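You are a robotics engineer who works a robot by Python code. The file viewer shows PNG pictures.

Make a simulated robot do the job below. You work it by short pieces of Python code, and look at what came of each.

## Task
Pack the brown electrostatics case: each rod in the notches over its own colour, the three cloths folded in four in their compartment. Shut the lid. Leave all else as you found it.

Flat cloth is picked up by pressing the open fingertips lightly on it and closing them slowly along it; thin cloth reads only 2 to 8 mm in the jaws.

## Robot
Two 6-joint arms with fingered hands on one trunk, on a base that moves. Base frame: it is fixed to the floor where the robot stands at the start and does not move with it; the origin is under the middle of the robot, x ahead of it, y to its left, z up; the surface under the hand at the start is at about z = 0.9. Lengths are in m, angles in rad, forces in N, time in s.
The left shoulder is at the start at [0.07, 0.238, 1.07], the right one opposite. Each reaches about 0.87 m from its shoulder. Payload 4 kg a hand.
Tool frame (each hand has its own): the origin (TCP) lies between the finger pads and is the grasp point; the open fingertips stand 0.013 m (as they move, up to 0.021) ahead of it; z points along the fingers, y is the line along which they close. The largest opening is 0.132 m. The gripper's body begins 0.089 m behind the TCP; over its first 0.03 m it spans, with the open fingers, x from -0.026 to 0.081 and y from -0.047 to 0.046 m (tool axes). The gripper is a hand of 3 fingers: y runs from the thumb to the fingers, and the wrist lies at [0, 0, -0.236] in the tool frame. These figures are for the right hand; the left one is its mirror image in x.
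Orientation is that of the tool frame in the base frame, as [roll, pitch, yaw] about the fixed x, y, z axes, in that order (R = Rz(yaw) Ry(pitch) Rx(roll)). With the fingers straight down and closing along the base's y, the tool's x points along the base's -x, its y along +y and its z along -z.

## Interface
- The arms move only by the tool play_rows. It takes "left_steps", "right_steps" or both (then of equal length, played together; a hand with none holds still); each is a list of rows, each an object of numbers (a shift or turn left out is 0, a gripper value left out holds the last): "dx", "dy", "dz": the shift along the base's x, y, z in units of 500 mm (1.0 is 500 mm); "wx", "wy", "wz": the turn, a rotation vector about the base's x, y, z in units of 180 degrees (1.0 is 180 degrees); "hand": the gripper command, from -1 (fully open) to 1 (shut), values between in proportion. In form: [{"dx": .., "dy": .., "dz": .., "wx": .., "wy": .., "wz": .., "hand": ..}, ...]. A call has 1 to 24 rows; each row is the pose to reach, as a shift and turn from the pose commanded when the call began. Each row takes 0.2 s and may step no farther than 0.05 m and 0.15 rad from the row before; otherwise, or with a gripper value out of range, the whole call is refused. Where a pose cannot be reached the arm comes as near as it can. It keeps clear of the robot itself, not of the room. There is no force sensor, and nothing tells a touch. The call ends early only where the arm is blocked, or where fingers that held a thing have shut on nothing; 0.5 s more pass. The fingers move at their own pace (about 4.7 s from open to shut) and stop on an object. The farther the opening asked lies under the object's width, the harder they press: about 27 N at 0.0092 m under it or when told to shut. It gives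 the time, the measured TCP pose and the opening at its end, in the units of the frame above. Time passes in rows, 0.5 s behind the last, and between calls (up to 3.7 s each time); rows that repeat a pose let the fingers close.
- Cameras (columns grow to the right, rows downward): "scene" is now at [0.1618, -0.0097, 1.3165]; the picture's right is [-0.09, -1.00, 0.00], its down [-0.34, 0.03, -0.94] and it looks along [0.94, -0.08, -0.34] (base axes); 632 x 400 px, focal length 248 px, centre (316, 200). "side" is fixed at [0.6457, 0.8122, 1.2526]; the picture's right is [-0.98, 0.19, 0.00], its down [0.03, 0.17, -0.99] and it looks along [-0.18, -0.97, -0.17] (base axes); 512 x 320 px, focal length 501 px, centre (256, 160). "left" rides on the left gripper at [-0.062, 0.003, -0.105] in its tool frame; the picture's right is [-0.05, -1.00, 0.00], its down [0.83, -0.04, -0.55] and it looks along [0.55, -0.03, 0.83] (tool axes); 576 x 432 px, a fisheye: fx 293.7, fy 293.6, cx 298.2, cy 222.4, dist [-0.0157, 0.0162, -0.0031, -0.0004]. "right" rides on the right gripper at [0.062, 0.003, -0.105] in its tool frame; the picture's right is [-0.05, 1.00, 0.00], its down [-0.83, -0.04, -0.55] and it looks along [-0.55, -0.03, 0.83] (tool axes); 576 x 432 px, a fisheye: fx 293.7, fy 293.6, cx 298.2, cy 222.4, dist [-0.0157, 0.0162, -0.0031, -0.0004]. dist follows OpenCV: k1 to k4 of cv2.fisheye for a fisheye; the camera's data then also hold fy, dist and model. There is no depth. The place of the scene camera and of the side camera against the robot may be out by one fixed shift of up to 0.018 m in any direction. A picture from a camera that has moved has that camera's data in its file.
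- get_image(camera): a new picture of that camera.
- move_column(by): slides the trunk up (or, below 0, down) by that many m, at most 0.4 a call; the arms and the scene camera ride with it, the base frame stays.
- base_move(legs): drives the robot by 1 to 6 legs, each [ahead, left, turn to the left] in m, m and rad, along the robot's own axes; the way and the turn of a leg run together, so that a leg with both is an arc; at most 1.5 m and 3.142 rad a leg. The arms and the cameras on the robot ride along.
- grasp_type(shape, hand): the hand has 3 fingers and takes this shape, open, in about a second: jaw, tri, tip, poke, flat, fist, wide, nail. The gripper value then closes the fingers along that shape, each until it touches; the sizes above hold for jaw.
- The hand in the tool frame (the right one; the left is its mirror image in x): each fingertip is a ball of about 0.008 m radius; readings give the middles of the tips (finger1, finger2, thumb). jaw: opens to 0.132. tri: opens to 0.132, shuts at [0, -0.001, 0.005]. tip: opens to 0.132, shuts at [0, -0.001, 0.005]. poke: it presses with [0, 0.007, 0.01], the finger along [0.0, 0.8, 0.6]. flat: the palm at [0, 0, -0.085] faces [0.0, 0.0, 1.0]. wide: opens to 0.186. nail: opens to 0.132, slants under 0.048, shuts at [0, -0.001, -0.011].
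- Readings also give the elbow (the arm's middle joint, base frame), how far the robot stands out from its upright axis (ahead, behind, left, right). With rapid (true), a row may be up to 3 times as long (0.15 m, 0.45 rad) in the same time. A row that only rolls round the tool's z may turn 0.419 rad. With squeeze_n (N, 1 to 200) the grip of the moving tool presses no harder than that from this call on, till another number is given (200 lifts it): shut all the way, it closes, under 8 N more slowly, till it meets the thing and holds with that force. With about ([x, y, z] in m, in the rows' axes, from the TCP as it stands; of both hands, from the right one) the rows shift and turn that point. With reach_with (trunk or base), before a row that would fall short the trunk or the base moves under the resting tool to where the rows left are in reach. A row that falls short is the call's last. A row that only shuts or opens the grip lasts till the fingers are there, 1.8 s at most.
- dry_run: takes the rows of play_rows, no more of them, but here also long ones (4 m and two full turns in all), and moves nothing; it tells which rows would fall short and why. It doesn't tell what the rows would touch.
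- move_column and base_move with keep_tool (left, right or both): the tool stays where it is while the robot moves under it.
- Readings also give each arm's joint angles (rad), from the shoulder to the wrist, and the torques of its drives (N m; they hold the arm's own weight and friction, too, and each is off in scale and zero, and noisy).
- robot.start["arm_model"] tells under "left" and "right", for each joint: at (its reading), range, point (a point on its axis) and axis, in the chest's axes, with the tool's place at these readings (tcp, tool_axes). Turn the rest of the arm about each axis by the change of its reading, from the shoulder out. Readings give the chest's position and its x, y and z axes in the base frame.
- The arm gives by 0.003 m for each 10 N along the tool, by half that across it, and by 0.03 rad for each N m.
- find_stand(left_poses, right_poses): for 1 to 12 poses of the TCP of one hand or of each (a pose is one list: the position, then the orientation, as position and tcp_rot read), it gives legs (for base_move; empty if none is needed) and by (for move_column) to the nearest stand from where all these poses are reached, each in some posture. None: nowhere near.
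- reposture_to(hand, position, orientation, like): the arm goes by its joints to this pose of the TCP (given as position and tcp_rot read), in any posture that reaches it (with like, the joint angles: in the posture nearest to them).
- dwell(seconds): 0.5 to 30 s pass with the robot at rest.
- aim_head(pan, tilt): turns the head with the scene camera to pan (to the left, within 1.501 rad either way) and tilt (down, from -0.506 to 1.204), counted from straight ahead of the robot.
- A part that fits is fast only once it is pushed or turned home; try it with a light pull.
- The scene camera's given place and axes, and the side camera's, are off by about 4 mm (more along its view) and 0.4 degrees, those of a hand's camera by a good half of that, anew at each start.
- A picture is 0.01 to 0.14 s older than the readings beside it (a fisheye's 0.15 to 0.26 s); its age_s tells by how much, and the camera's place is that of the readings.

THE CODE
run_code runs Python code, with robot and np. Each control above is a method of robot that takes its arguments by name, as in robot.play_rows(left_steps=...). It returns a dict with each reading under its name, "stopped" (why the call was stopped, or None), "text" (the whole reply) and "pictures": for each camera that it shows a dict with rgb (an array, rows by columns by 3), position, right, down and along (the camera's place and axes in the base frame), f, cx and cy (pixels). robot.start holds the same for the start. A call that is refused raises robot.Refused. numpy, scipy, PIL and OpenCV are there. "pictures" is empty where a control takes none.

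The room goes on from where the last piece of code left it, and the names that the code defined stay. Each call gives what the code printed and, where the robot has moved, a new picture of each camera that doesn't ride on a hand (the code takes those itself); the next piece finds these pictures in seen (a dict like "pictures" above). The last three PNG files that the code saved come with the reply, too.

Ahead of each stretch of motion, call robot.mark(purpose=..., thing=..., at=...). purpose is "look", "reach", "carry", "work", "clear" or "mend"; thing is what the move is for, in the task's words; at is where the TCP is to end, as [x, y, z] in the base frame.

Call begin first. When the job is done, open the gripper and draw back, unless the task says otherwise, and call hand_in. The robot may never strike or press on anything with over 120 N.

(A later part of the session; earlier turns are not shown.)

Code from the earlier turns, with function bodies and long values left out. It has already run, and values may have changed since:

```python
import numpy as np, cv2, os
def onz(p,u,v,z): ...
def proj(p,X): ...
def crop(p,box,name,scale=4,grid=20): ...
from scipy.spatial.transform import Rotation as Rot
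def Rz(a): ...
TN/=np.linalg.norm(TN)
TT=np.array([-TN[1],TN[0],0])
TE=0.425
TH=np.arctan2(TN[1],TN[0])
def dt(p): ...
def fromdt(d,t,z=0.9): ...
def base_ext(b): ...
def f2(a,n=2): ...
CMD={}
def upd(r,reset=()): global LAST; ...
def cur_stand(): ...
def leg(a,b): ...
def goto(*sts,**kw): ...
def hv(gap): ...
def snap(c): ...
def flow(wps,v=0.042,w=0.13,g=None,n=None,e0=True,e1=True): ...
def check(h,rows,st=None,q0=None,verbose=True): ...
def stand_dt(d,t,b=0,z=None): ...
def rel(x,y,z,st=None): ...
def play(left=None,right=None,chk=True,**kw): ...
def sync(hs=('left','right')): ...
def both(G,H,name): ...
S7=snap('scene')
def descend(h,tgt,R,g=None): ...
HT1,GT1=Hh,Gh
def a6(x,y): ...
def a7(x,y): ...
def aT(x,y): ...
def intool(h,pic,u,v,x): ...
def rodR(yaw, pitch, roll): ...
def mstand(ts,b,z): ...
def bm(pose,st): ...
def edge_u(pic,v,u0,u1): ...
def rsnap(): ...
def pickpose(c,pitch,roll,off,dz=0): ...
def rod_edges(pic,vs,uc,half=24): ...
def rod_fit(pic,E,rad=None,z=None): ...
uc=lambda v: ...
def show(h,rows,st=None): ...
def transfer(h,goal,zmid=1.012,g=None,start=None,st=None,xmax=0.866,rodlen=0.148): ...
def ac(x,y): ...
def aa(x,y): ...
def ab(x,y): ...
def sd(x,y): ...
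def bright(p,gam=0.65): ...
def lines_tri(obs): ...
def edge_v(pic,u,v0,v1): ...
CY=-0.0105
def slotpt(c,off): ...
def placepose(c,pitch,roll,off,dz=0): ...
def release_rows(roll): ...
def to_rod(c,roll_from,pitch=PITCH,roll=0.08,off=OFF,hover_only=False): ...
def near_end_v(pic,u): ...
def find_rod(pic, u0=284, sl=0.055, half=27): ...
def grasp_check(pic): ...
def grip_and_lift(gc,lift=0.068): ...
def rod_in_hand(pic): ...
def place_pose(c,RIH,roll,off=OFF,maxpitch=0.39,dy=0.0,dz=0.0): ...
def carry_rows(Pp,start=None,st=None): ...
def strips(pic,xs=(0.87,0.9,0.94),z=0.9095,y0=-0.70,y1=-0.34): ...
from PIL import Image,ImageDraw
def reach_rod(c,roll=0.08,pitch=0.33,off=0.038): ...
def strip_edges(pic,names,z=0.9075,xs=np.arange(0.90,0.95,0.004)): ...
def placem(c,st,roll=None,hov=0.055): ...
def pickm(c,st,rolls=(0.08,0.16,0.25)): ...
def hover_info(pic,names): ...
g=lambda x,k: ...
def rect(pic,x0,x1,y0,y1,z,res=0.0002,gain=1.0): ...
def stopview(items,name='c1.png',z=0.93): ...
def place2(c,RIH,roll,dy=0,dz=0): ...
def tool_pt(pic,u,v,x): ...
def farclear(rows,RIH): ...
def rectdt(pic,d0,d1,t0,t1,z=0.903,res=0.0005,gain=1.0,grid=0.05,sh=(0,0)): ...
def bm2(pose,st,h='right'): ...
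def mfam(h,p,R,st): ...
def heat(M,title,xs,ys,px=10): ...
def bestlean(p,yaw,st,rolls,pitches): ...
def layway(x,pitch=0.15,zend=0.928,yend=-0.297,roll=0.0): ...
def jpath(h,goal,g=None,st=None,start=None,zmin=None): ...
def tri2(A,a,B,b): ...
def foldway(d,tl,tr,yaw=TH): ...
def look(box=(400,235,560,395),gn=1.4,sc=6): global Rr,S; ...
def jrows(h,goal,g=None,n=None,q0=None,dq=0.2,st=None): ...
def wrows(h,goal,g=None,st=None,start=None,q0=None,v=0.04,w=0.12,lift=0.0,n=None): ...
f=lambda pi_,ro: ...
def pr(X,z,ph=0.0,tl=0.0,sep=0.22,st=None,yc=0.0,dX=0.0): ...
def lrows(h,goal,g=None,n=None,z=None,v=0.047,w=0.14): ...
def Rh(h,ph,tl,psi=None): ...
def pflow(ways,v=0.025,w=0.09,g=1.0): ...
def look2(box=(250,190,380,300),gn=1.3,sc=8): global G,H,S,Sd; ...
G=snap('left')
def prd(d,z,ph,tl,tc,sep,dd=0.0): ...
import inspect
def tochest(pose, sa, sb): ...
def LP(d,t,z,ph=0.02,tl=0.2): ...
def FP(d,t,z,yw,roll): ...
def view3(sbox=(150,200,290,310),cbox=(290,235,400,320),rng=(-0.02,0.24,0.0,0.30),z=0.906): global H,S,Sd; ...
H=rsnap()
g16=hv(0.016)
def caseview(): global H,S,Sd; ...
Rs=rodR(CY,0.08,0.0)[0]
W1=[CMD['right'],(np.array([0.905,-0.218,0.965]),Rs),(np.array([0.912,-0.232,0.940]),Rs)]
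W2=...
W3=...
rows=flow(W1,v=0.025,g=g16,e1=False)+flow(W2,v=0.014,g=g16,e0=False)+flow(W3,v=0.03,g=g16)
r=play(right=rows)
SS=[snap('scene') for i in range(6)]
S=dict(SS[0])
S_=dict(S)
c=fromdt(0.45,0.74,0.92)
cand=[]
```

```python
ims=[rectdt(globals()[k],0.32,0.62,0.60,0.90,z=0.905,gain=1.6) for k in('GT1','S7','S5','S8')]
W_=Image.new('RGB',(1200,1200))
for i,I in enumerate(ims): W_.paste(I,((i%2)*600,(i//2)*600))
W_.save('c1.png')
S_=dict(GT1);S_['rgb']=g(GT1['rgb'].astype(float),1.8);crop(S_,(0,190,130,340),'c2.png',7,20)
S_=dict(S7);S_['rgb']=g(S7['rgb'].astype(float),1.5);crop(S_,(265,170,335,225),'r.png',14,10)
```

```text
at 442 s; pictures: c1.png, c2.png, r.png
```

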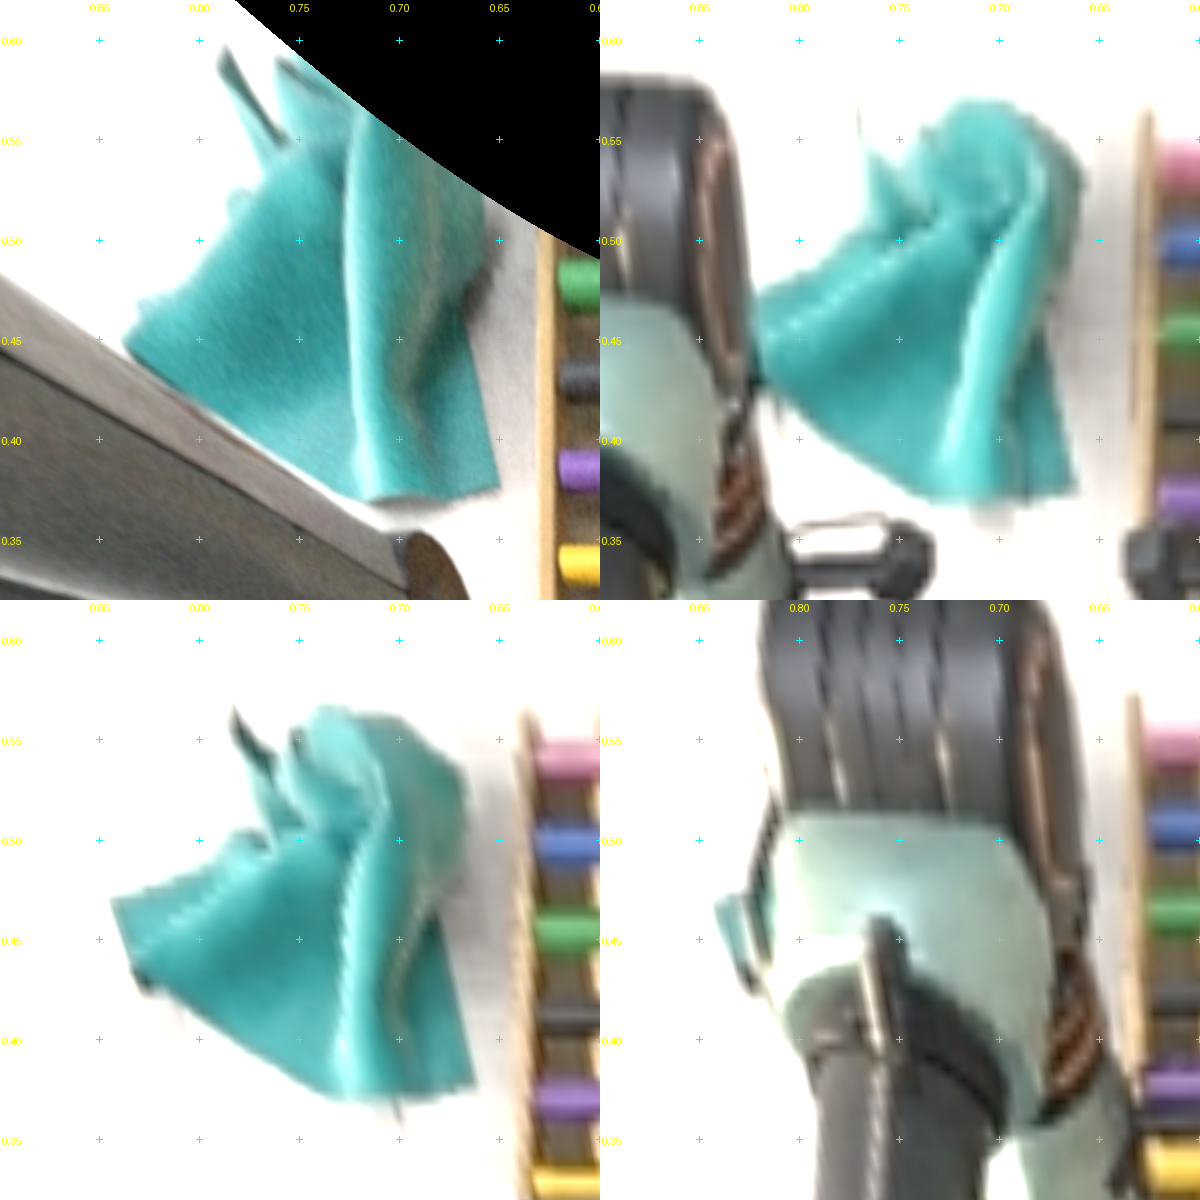

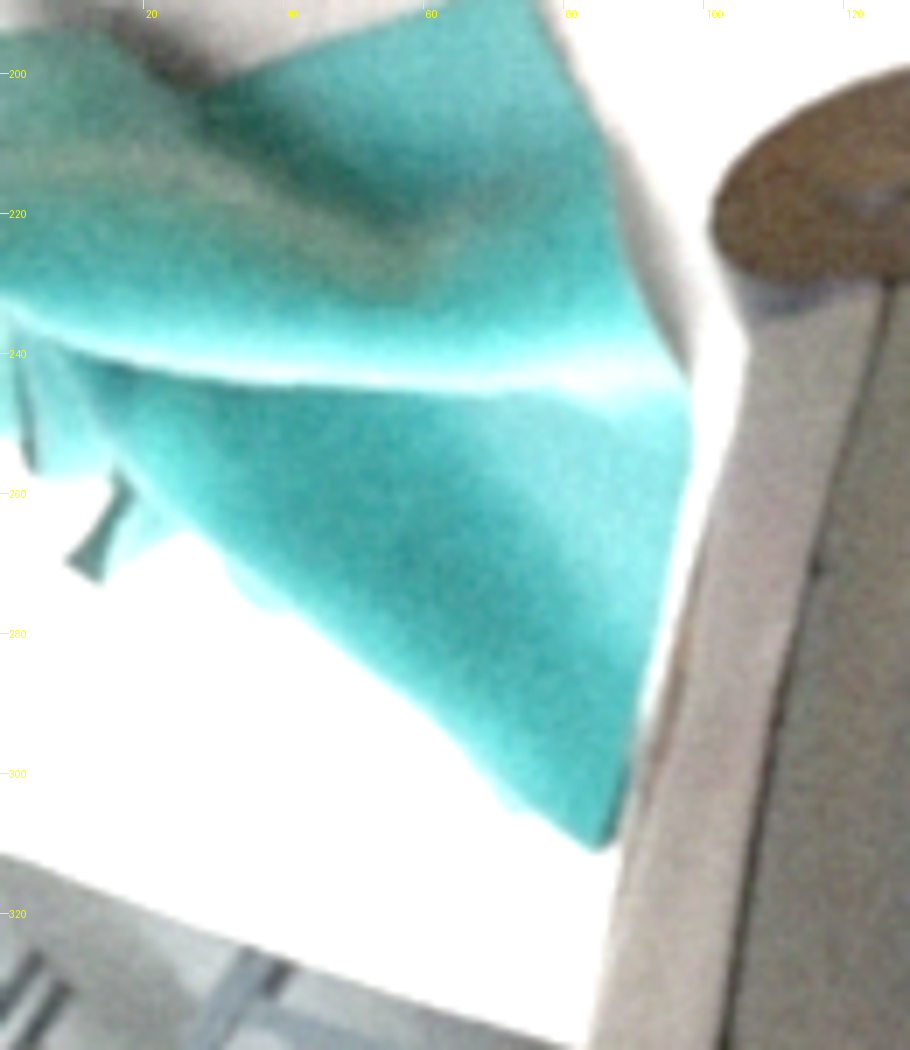

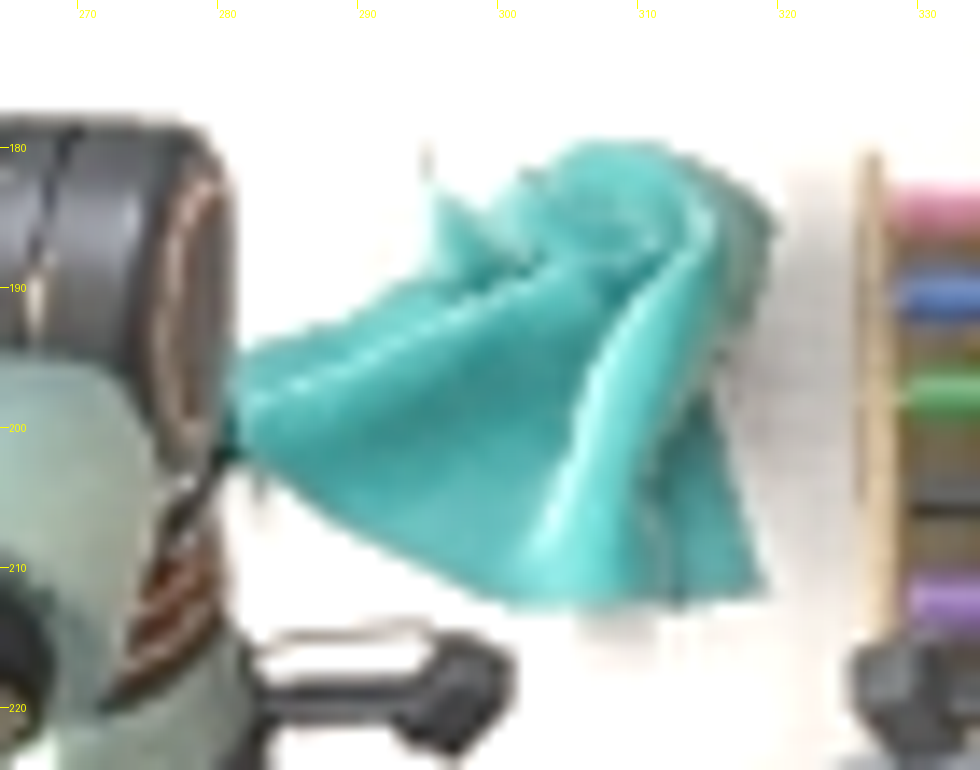

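```python
def standfor(d,t,X,Y,b):
    return stand_dt(d-X*np.cos(b)+Y*np.sin(b),t-X*np.sin(b)-Y*np.cos(b),b)
stC=standfor(0.397,0.678,0.60,-0.135,-1.05);print(dt(np.array(stC[:2])))
RA=Rh('right',0.04,0.0,psi=TH+0.12)
hovA=(fromdt(0.392,0.682,0.995),RA);pinA=(fromdt(0.397,0.678,0.911),RA)
print(bm2(hovA,stC),bm2(pinA,stC))
st=cur_stand()
gR=tochest(hovA,stC,st);gL=(rel(0.585,0.14,1.0),Rh('left',0.04,0.1))
print(bm2(gL,st,'left'),dt(gR[0]))
# right arm: joint-wise to the front
rowsR=jrows('right',gR,g=hv(0.05),dq=0.2)
print(len(rowsR));check('right',rowsR)
for x_ in rowsR: print(f2(x_[0],3),f2(dt(x_[0])),f2(x_[1][:,2]))
def twist(a,b,n=30):
    l=leg(a,b);out=[]
    for s in np.linspace(0,1,n):
        th=l[2]*s
        V=np.eye(2)*s if abs(l[2])<1e-6 else np.array([[np.sin(th),-(1-np.cos(th))],[1-np.cos(th),np.sin(th)]])/l[2]
        p=np.array(a[:2])+Rz(a[2])[:2,:2]@V@np.array(l[:2]);out.append((p[0],p[1],a[2]+th,a[3]))
    return out
TN0,TT0,TH0,TE0=TN.copy(),TT.copy(),TH,TE
def dt0(p): return np.array([np.dot(p[:2],TN0[:2])-TE0,np.dot(p[:2],TT0[:2])])
def baseclear(s):
    c=dt0(np.array(s[:2]));b=s[2]-TH0;Rm=Rz(b)[:2,:2]
    P=np.array([[x,y] for x in np.linspace(-.16,.16,9) for y in(-.14,.14)]+[[x,y] for y in np.linspace(-.14,.14,9) for x in(-.16,.16)])@Rm.T+c
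    dd=np.hypot(np.maximum(0,np.maximum(-P[:,0],P[:,0]-0.84)),np.maximum(0,P[:,1]-0.928)).min()-0.085
    return round(float(dd),3),round(float(P[:,0].min()-0.085),3)
path=[st,stand_dt(-0.36,0.45,0.75),stand_dt(-0.27,1.2,-0.35),stC]
for a,b in zip(path[:-1],path[1:]):
    T=twist(a,b);cl=[baseclear(s) for s in T];print(f2(leg(a,b)),min(c[0] for c in cl),min(c[1] for c in cl))
```

```text
[0.2156 1.2656]
0.05036431909139011 0.09720037665434517
0.05759557778712296 [0.0421 0.5058]
33
right 33 rows, margin 0.05 (32, [0.61, -0.19, 1.09, -0.12, -1.69, -1.08]) max step 0.12 end [0.61, -0.19, 1.09, -0.12, -1.69, -1.08]
[0.882, -0.195, 1.006] [0.47, 0.15] [0.03, -0.02, -1.0]
[0.879, -0.189, 1.0] [0.46, 0.16] [0.02, -0.02, -1.0]
[0.875, -0.182, 0.993] [0.45, 0.16] [0.01, -0.02, -1.0]
[0.87, -0.174, 0.985] [0.45, 0.17] [0.01, -0.01, -1.0]
[0.865, -0.164, 0.977] [0.44, 0.17] [0.0, -0.01, -1.0]
[0.86, -0.153, 0.969] [0.43, 0.18] [-0.01, -0.01, -1.0]
[0.854, -0.142, 0.961] [0.42, 0.19] [-0.01, -0.01, -1.0]
[0.847, -0.128, 0.953] [0.41, 0.2] [-0.02, -0.01, -1.0]
[0.84, -0.114, 0.945] [0.4, 0.21] [-0.03, -0.01, -1.0]
[0.833, -0.099, 0.938] [0.38, 0.22] [-0.04, -0.0, -1.0]
[0.825, -0.082, 0.931] [0.37, 0.23] [-0.04, -0.0, -1.0]
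[0.817, -0.065, 0.925] [0.36, 0.25] [-0.05, 0.0, -1.0]
[0.808, -0.046, 0.92] [0.34, 0.26] [-0.06, 0.0, -1.0]
[0.799, -0.027, 0.916] [0.33, 0.28] [-0.06, 0.0, -1.0]
[0.79, -0.007, 0.913] [0.31, 0.29] [-0.07, 0.0, -1.0]
[0.78, 0.013, 0.911] [0.29, 0.31] [-0.07, 0.01, -1.0]
[0.771, 0.034, 0.91] [0.28, 0.32] [-0.07, 0.01, -1.0]
[0.761, 0.055, 0.91] [0.26, 0.34] [-0.07, 0.01, -1.0]
[0.75, 0.076, 0.911] [0.24, 0.35] [-0.08, 0.01, -1.0]
[0.74, 0.097, 0.914] [0.22, 0.37] [-0.08, 0.01, -1.0]
[0.73, 0.117, 0.917] [0.21, 0.38] [-0.07, 0.01, -1.0]
[0.719, 0.137, 0.921] [0.19, 0.4] [-0.07, 0.01, -1.0]
[0.709, 0.157, 0.927] [0.17, 0.41] [-0.07, 0.02, -1.0]
[0.698, 0.175, 0.933] [0.16, 0.43] [-0.07, 0.02, -1.0]
[0.688, 0.193, 0.939] [0.14, 0.44] [-0.06, 0.02, -1.0]
[0.678, 0.21, 0.946] [0.12, 0.45] [-0.06, 0.02, -1.0]
[0.669, 0.225, 0.954] [0.11, 0.46] [-0.05, 0.02, -1.0]
[0.66, 0.24, 0.961] [0.1, 0.47] [-0.05, 0.03, -1.0]
[0.651, 0.253, 0.969] [0.08, 0.48] [-0.04, 0.03, -1.0]
[0.643, 0.265, 0.976] [0.07, 0.49] [-0.03, 0.03, -1.0]
[0.636, 0.275, 0.983] [0.06, 0.49] [-0.03, 0.03, -1.0]
[0.629, 0.285, 0.99] [0.05, 0.5] [-0.02, 0.03, -1.0]
[0.623, 0.292, 0.995] [0.04, 0.51] [-0.02, 0.04, -1.0]
[0.35, 0.32, -0.49] 0.01 -0.659
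[0.25, 0.75, -1.1] 0.063 -0.711
[0.34, 0.37, -0.7] 0.044 -0.553
at 442 s; pictures: none, as the robot has not moved
```

```python
def yawR(a): return rodR(a,0,0)[0]
a0=CY;a1=np.arctan2(gR[1][1,0],gR[1][0,0])%(2*np.pi);print(a0,a1)
p0=CMD['right'][0];p3=gR[0]
W=[CMD['right']]
for s,off,z in((0.25,0.035,1.02),(0.5,0.045,1.02),(0.75,0.035,1.012)):
    p=p0+(p3-p0)*s;u=(p3-p0)[:2];nrm=np.array([u[1],-u[0]])/np.linalg.norm(u);p[:2]+=off*nrm*0.8;p[2]=z
    W.append((p,yawR(a0+(a1-a0)*s)))
W.append(gR)
print([round(bm2(w,st),2) for w in W])
rowsR=flow(W,v=0.045,w=0.147,g=hv(0.05));print(len(rowsR));check('right',rowsR)
rowsL=flow([CMD['left'],gL],v=0.02,g=hv(0.05),n=8)
T=twist(path[0],path[1]);print([baseclear(s)[0] for s in T[:8]])
```

```text
-0.0105 3.5975321828961313
[np.float64(0.51), np.float64(0.33), np.float64(0.18), np.float64(0.18), np.float64(0.05)]
26
right 26 rows, margin 0.05 (25, [0.61, -0.19, 1.09, -0.12, -1.69, -1.08]) max step 0.14 end [0.61, -0.19, 1.09, -0.12, -1.69, -1.08]
[0.01, 0.015, 0.019, 0.024, 0.028, 0.032, 0.035, 0.039]
at 442 s; pictures: none, as the robot has not moved
```

```python
rowsR=flow(W,g=hv(0.05),n=20)
robot.mark(purpose='reach',thing='teal cloth',at=list(map(float,hovA[0])))
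r=play(left=rowsL,right=rowsR,rapid=True);print(r['right_position'],r['left_position'])
r=goto(*path[1:]);print(r['stopped'],dt(np.array(cur_stand()[:2])),cur_stand()[2]-TH)
sync()
r=robot.aim_head(pan=0.0,tilt=0.75)
H=rsnap();G=snap('left');both(G,H,'r.png');S=snap('scene')
ims=[rectdt(p_,0.30,0.62,0.60,0.90,z=0.903,gain=1.5) for p_ in(G,H,S)]
W_=Image.new('RGB',(1800,640))
for i,I in enumerate(ims): W_.paste(I,(i*600,0))
W_.save('c1.png')
print([(h,f2(dt(CMD[h][0]),3),CMD[h][0][2]) for h in('left','right')])
```

```text
left 20 rows, margin 0.06 (7, [0.55, -0.16, 1.21, -0.04, -1.72, 0.08]) max step 0.02 end [0.55, -0.16, 1.21, -0.04, -1.72, 0.08]
right 20 rows, margin 0.05 (19, [0.61, -0.19, 1.09, -0.12, -1.69, -1.08]) max step 0.18 end [0.61, -0.19, 1.09, -0.12, -1.69, -1.08]
Traceback (most recent call last):
  File "code207", line 3, in <module>
    r=play(left=rowsL,right=rowsR,rapid=True);print(r['right_position'],r['left_position'])
  File "code28", line 14, in play
    assert t.startswith('every row'),t
           ~~~~~~~~~~~~^^^^^^^^^^^^^
AssertionError: right hand would fall short: row 17, 18, 19, 20 (row 17: joint 6 at its end (1 is at the shoulder); short by 0.014 m and 2.566 rad; another posture of the arm reaches the last pose; with reach_with the robot looks for a place from which the rows are in reach)
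left fingertips at the last pose, as now bent (base frame): [[0.425, 0.469, 0.997], [0.407, 0.484, 0.994], [0.397, 0.455, 0.995]]
right fingertips at the last pose, as now bent (base frame): [[0.607, 0.302, 0.99], [0.628, 0.312, 0.99], [0.632, 0.277, 0.99]]
at 442 s; pictures: scene, side
```

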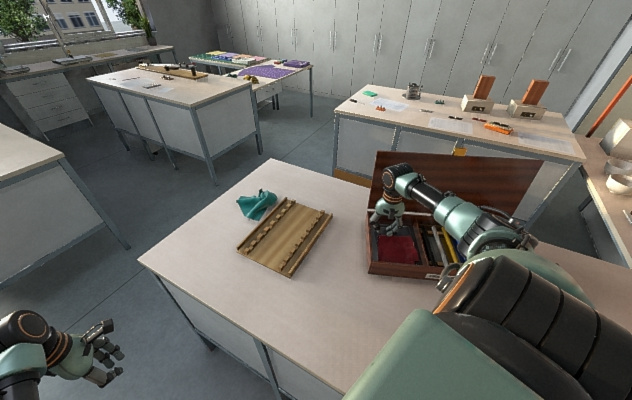

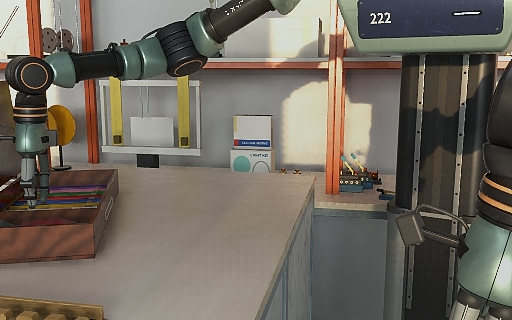

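```python
a1=3.05
W=[CMD['right']]
for s,off,z in((0.25,0.035,1.02),(0.5,0.045,1.02),(0.75,0.035,1.012)):
    p=p0+(p3-p0)*s;u=(p3-p0)[:2];nrm=np.array([u[1],-u[0]])/np.linalg.norm(u);p[:2]+=off*nrm*0.8;p[2]=z
    W.append((p,yawR(a0+(a1-a0)*s)))
W.append((p3+[0,0,0.01],gR[1]@Rz(0).T))
W[-1]=(W[-1][0],Rot.from_rotvec(-(3.5975-a1)*gR[1][:,2]*-1).as_matrix()@gR[1])
print(np.arctan2(W[-1][1][1,0],W[-1][1][0,0]))
rowsR=flow(W,g=hv(0.05),n=18)
r=play(left=rowsL,right=rowsR,rapid=True);print(r['right_position'],r['left_position'])
r=goto(*path[1:]);print(r['stopped'],dt(np.array(cur_stand()[:2])),cur_stand()[2]-TH)
sync()
r=robot.aim_head(pan=0.0,tilt=0.75)
def tview(rng=(0.30,0.62,0.60,0.90),z=0.903):
    global H,G,S
    H=rsnap();G=snap('left');both(G,H,'r.png');S=snap('scene')
    ims=[rectdt(p_,*rng,z=z,gain=1.5) for p_ in(G,H,S)]
    W_=Image.new('RGB',(3*ims[0].width,ims[0].height))
    for i,I in enumerate(ims): W_.paste(I,(i*ims[0].width,0))
    W_.save('c1.png')
    print([(h,f2(dt(CMD[h][0]),3),round(CMD[h][0][2],3),LAST[h+'_finger_gap']) for h in('left','right')])
tview()
```

```text
3.050387783851101
left 18 rows, margin 0.06 (7, [0.55, -0.16, 1.21, -0.04, -1.72, 0.08]) max step 0.02 end [0.55, -0.16, 1.21, -0.04, -1.72, 0.08]
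right 18 rows, margin 0.05 (17, [0.62, -0.19, 1.12, -0.12, -1.72, -0.53]) max step 0.17 end [0.62, -0.19, 1.12, -0.12, -1.72, -0.53]
[0.6244, 0.2922, 1.0044] [0.4053, 0.4664, 0.9994]
None [0.2309 1.2448] -1.073128050204062
left sync shift [0.0009, 0.0014, 0.0] 0.0014
right sync shift [0.0, -0.0005, -0.0002] 0.0025
[('left', [0.631, 0.801], np.float64(1.0), 0.0495), ('right', [0.391, 0.655], np.float64(1.004), 0.0491)]
at 458 s; pictures: scene, side, r.png, c1.png
```

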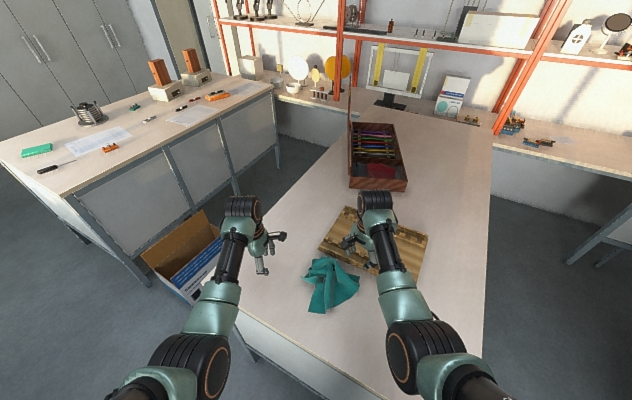

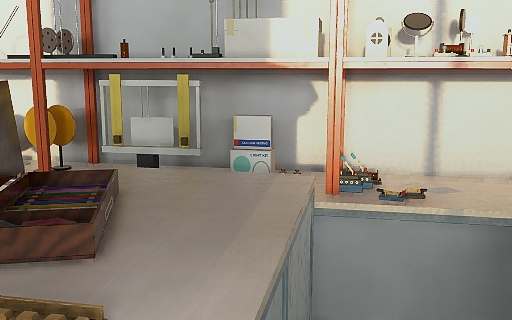

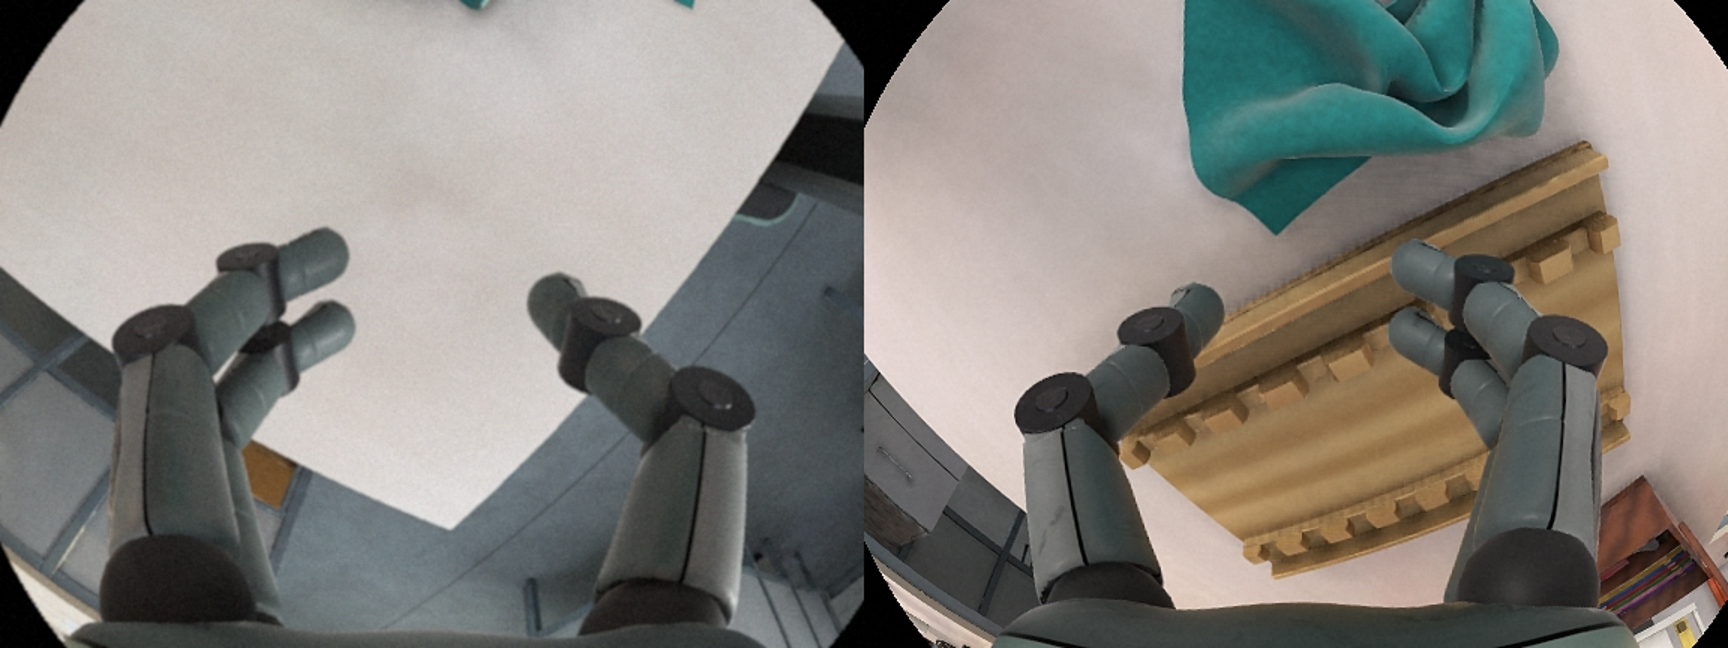

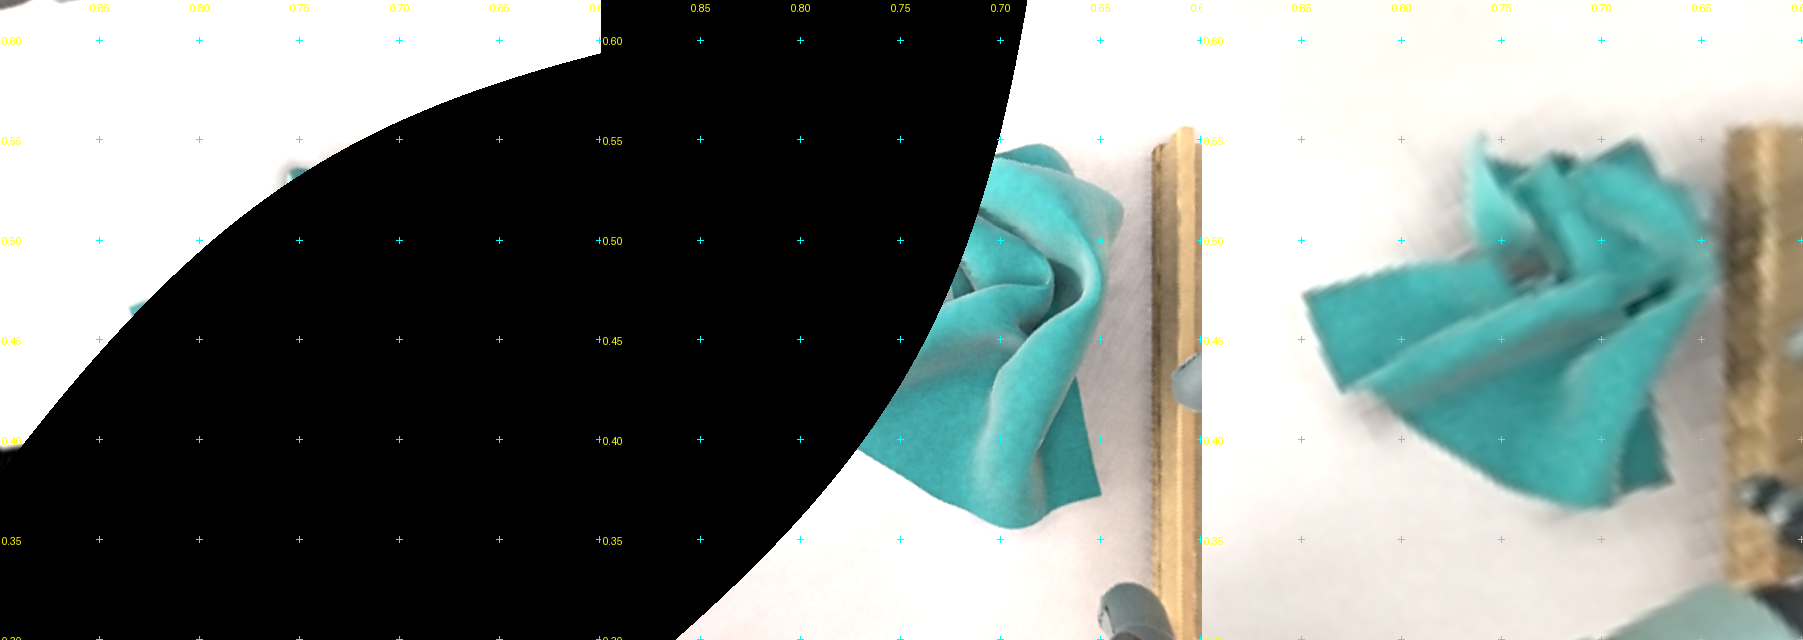

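```python
stB=standfor(0.4515,0.809,0.585,0.14,-1.09);print(dt(np.array(stB[:2])),min(baseclear(s)[0] for s in twist(cur_stand(),stB)))
RB=Rh('left',0.04,0.0,psi=TH-1.40)
print(bm2((fromdt(0.4515,0.809,0.911),RB),stB,'left'))
robot.mark(purpose='reach',thing='teal cloth (first corner)',at=list(map(float,fromdt(0.4515,0.809,0.911))))
r=goto(stB);print(r['stopped'],dt(np.array(cur_stand()[:2])),cur_stand()[2]-TH)
sync();tview()
```

```text
[0.0568 1.2629] 0.024
0.05261446188437416
None [0.0484 1.2636] -1.093636671686487
left sync shift [0.0011, 0.0012, 0.0] 0.0017
right sync shift [0.0002, -0.0006, -0.0001] 0.0026
[('left', [0.444, 0.811], np.float64(1.001), 0.0495), ('right', [0.201, 0.67], np.float64(1.005), 0.0491)]
at 459 s; pictures: scene, side, r.png, c1.png
```

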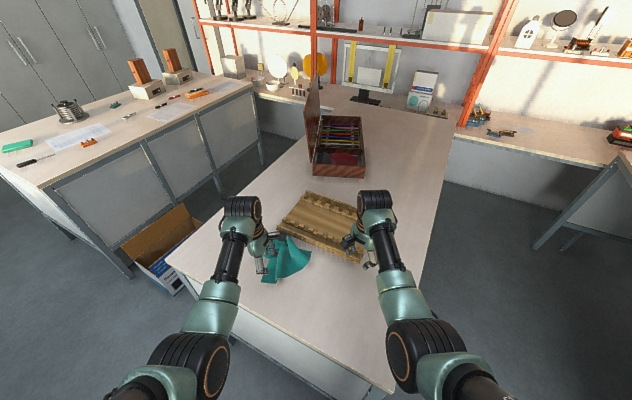

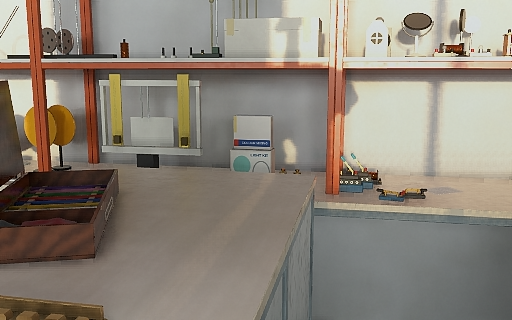

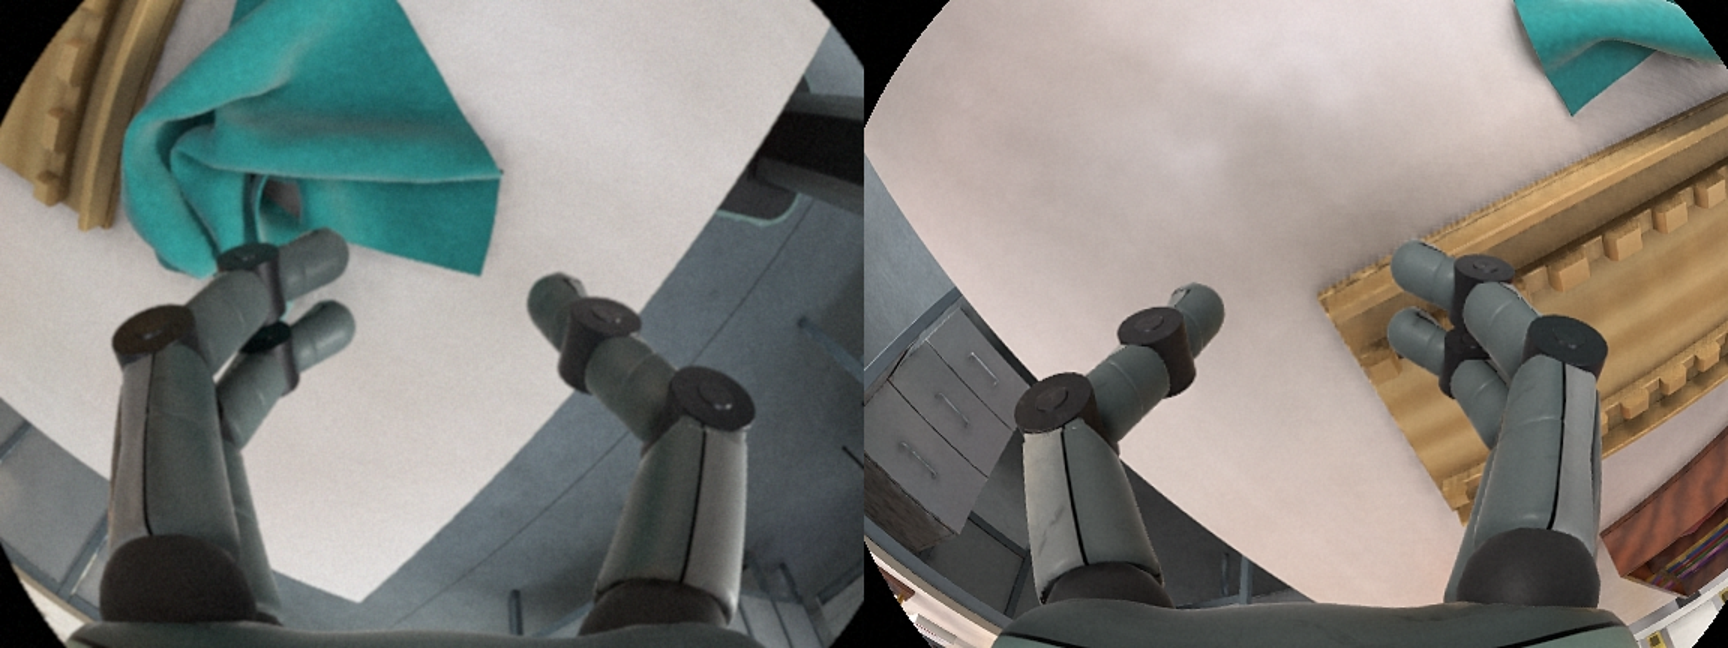

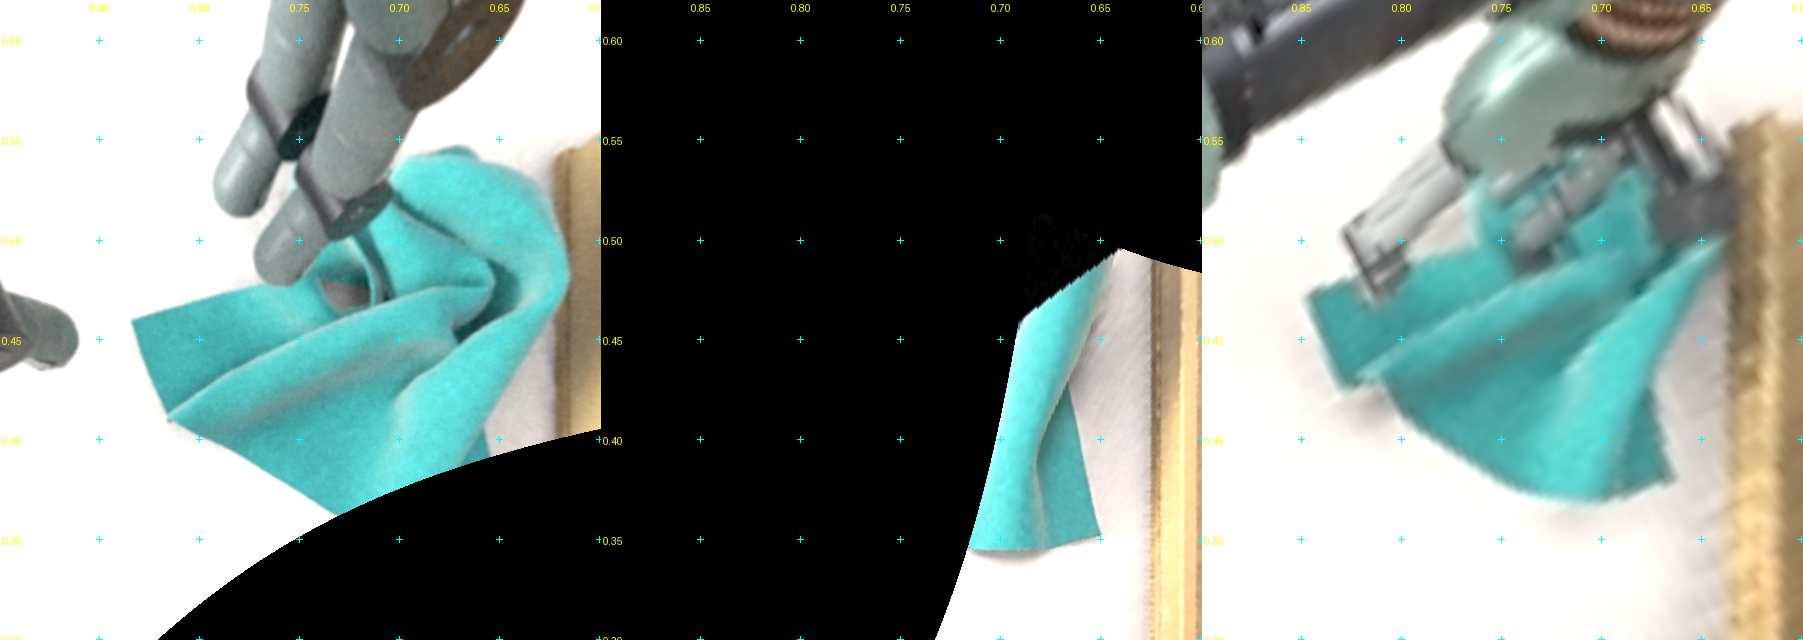

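```python
sync();tview();print(H.get('age_s'),G.get('age_s'))
```

```text
left sync shift [0.0, 0.0, 0.0] 0.0
right sync shift [0.0, 0.0, 0.0] 0.0
[('left', [0.444, 0.811], np.float64(1.001), 0.0495), ('right', [0.201, 0.67], np.float64(1.005), 0.0491)]
0.23 0.165
at 459 s; pictures: r.png, c1.png
```

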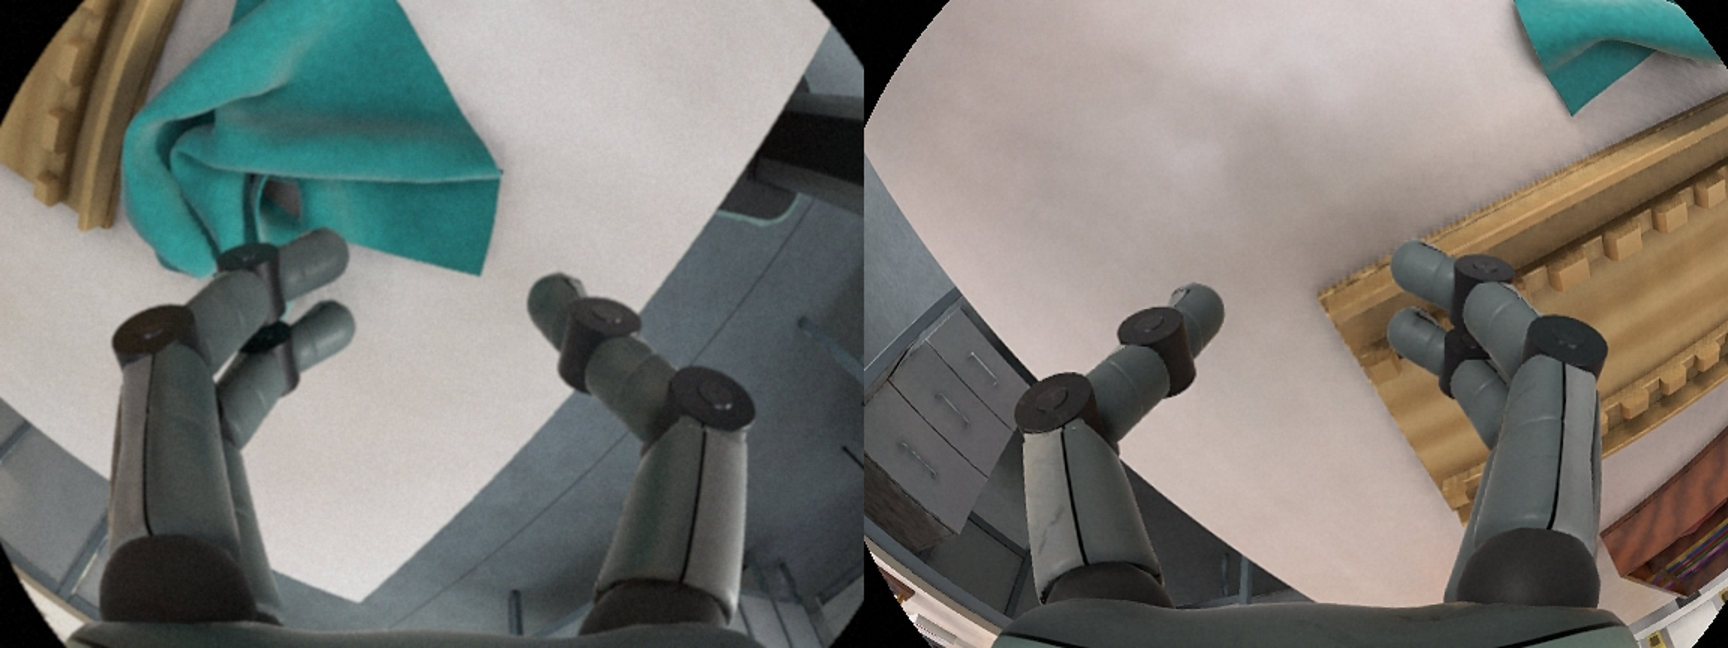

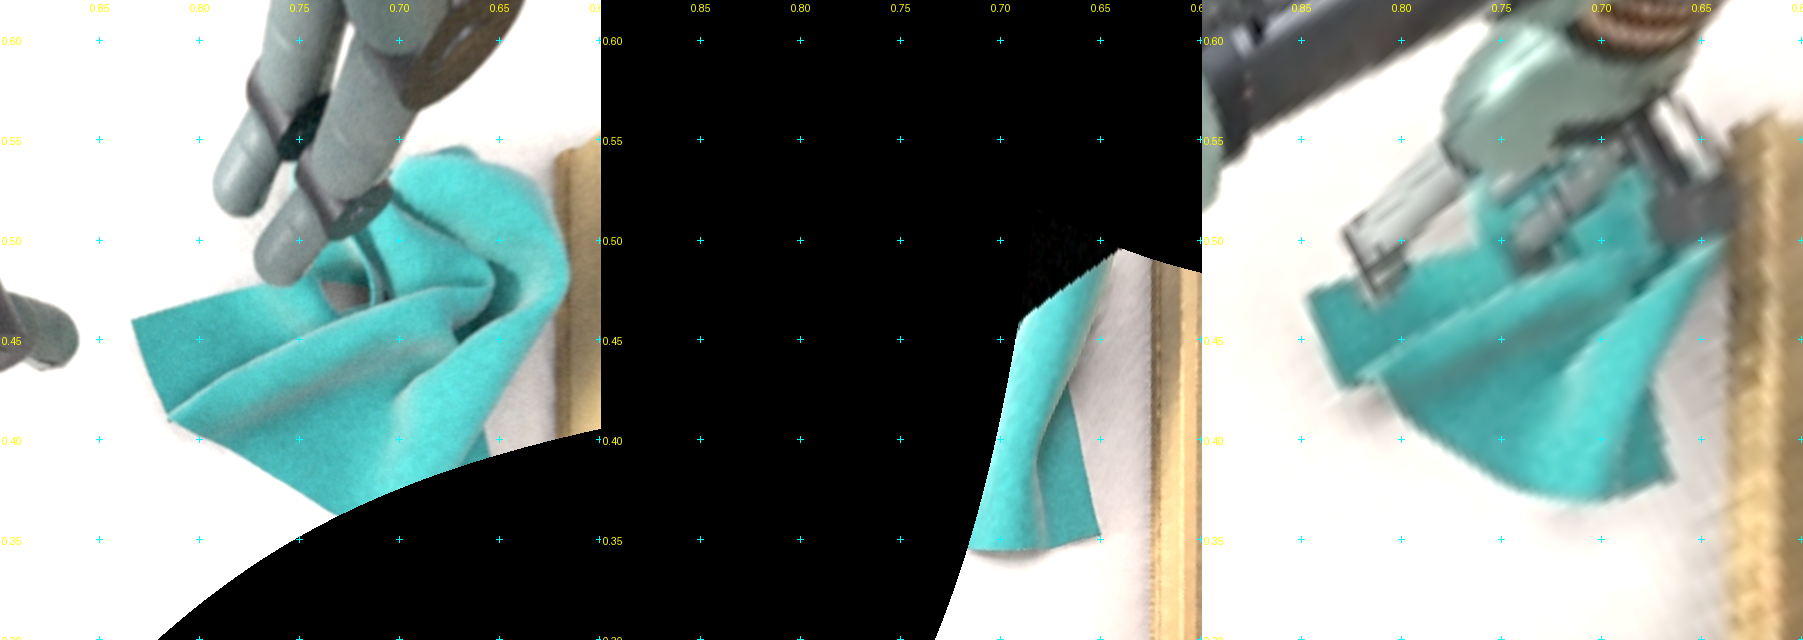

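```python
def movedpic(p,sa,sb):
    Rm=Rz(sb[2]-sa[2]);q=dict(p);q['position']=Rm@(np.array(p['position'])-[sa[0],sa[1],0])+[sb[0],sb[1],0]
    for k in('right','down','along'): q[k]=Rm@np.array(p[k])
    return q
sa=cur_stand();sb=stand_dt(0.2309,1.2448,-1.073128)
H0=movedpic(H,sa,sb);G0=movedpic(G,sa,sb)
for nm,A_,a,B_,b in[('A',H0,((1276-864)/1.5,234/1.5),H,((1572-864)/1.5,116/1.5)),('B',G0,(693/1.5,8/1.5),G,(481/1.5,275/1.5)),('tablecorner',G0,(452/1.5,529/1.5),G,(359/1.5,602/1.5)),('traynear',H0,((1118-864)/1.5,400/1.5),H,((1321-864)/1.5,300/1.5))]:
    P_,e=tri2(A_,a,B_,b);print(nm,f2(dt(P_),3),round(P_[2],3),round(e,4),'| onz',f2(dt(onz(A_,*a,0.9)),3),f2(dt(onz(B_,*b,0.9)),3))
print(H['position'],G['position'],LAST['chest position'],LAST['chest axes'])
rectdt(H,0.10,0.45,0.35,0.75,z=0.9,gain=1.3).save('c1.png')
print(r['text'])
```

```text
A [0.372, 0.639] 0.871 0.0007 | onz [0.378, 0.648] [0.355, 0.649]
B [0.464, 0.839] 0.889 0.0002 | onz [0.47, 0.836] [0.46, 0.836]
tablecorner [0.852, 0.932] 0.885 0.0028 | onz [0.835, 0.923] [0.819, 0.921]
traynear [0.17, 0.58] 0.834 0.0111 | onz [0.228, 0.606] [0.184, 0.619]
[0.8775 0.4227 1.1113] [1.0595 0.4201 1.1121] [0.9149, 0.9918, 1.456] [[0.0904, -0.9959, 0.0004], [0.9959, 0.0904, 0.0051], [-0.0051, -0.0001, 1.0]]
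time_s: 459.3
left_position: [1.1096, 0.4219, 1.0014]
left_tcp_rot: [3.098, 0.099, 0.091]
left_finger_gap: 0.0495
left_shape: jaw
left_fingertips: [[-0.0124, 0.0332, 0.0051], [0.0119, 0.033, 0.0049], [0.0009, -0.0342, 0.0042]]
left_joint angles: [0.55, -0.161, 0.0, 1.218, -0.037, -1.721, 0.077]
left_joint torques: [13.92, -0.92, 0.64, 5.79, 0.11, 0.22, -0.05]
left_elbow: [1.131, 0.749, 1.202]
right_position: [0.832, 0.3847, 1.0048]
right_tcp_rot: [3.101, -0.026, 0.714]
right_finger_gap: 0.0491
right_shape: jaw
right_fingertips: [[0.0117, 0.033, 0.0055], [-0.0115, 0.0329, 0.0049], [0.0006, -0.0338, 0.0045]]
right_joint angles: [0.623, -0.183, 0.0, 1.11, -0.112, -1.719, -0.536]
right_joint torques: [11.6, -3.4, 0.3, 6.55, 0.02, 0.11, 0.02]
right_elbow: [0.768, 0.699, 1.218]
trunk travel left (down, up): [-0.902, 0.038]
robot x, y, heading: [0.9197, 0.9927, -1.478]
stands out: [0.66, 0.27, 0.29, 0.31]
chest position: [0.9149, 0.9918, 1.456]
chest axes: [[0.0904, -0.9959, 0.0004], [0.9959, 0.0904, 0.0051], [-0.0051, -0.0001, 1.0]]
head pan, tilt: [-0.002, 0.752]
at 459 s; pictures: c1.png
```

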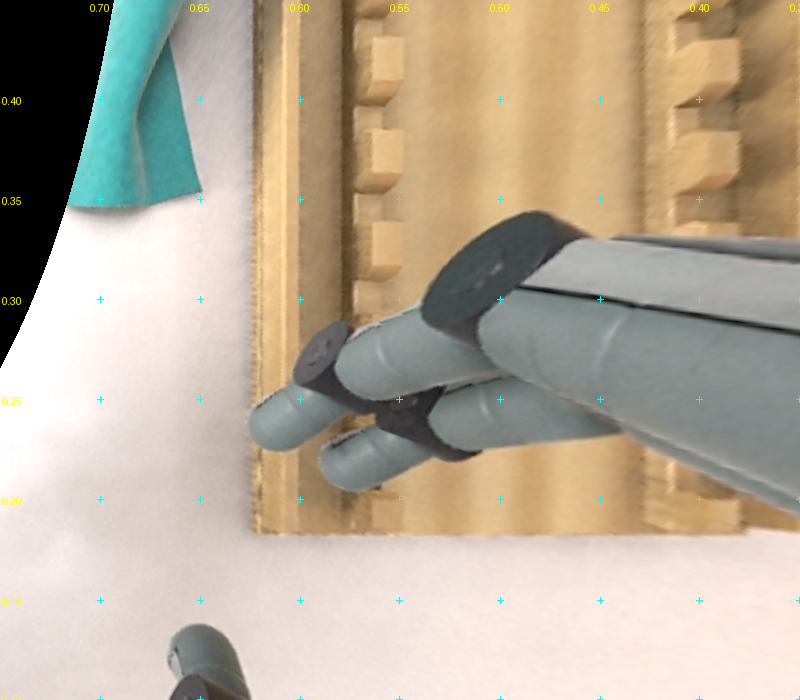

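```python
r=robot.dwell(seconds=0.5);upd(r,('left','right'));sync();tview()
print(dt(np.array(cur_stand()[:2])),cur_stand()[2]-TH)
```

```text
left sync shift [0.0005, 0.0015, 0.0002] 0.0017
right sync shift [-0.0002, -0.0004, -0.0002] 0.0031
[('left', [0.447, 0.811], np.float64(1.001), 0.0495), ('right', [0.204, 0.67], np.float64(1.004), 0.0491)]
[0.0562 1.2625] -1.0938358574821512
at 460 s; pictures: scene, side, r.png, c1.png
```

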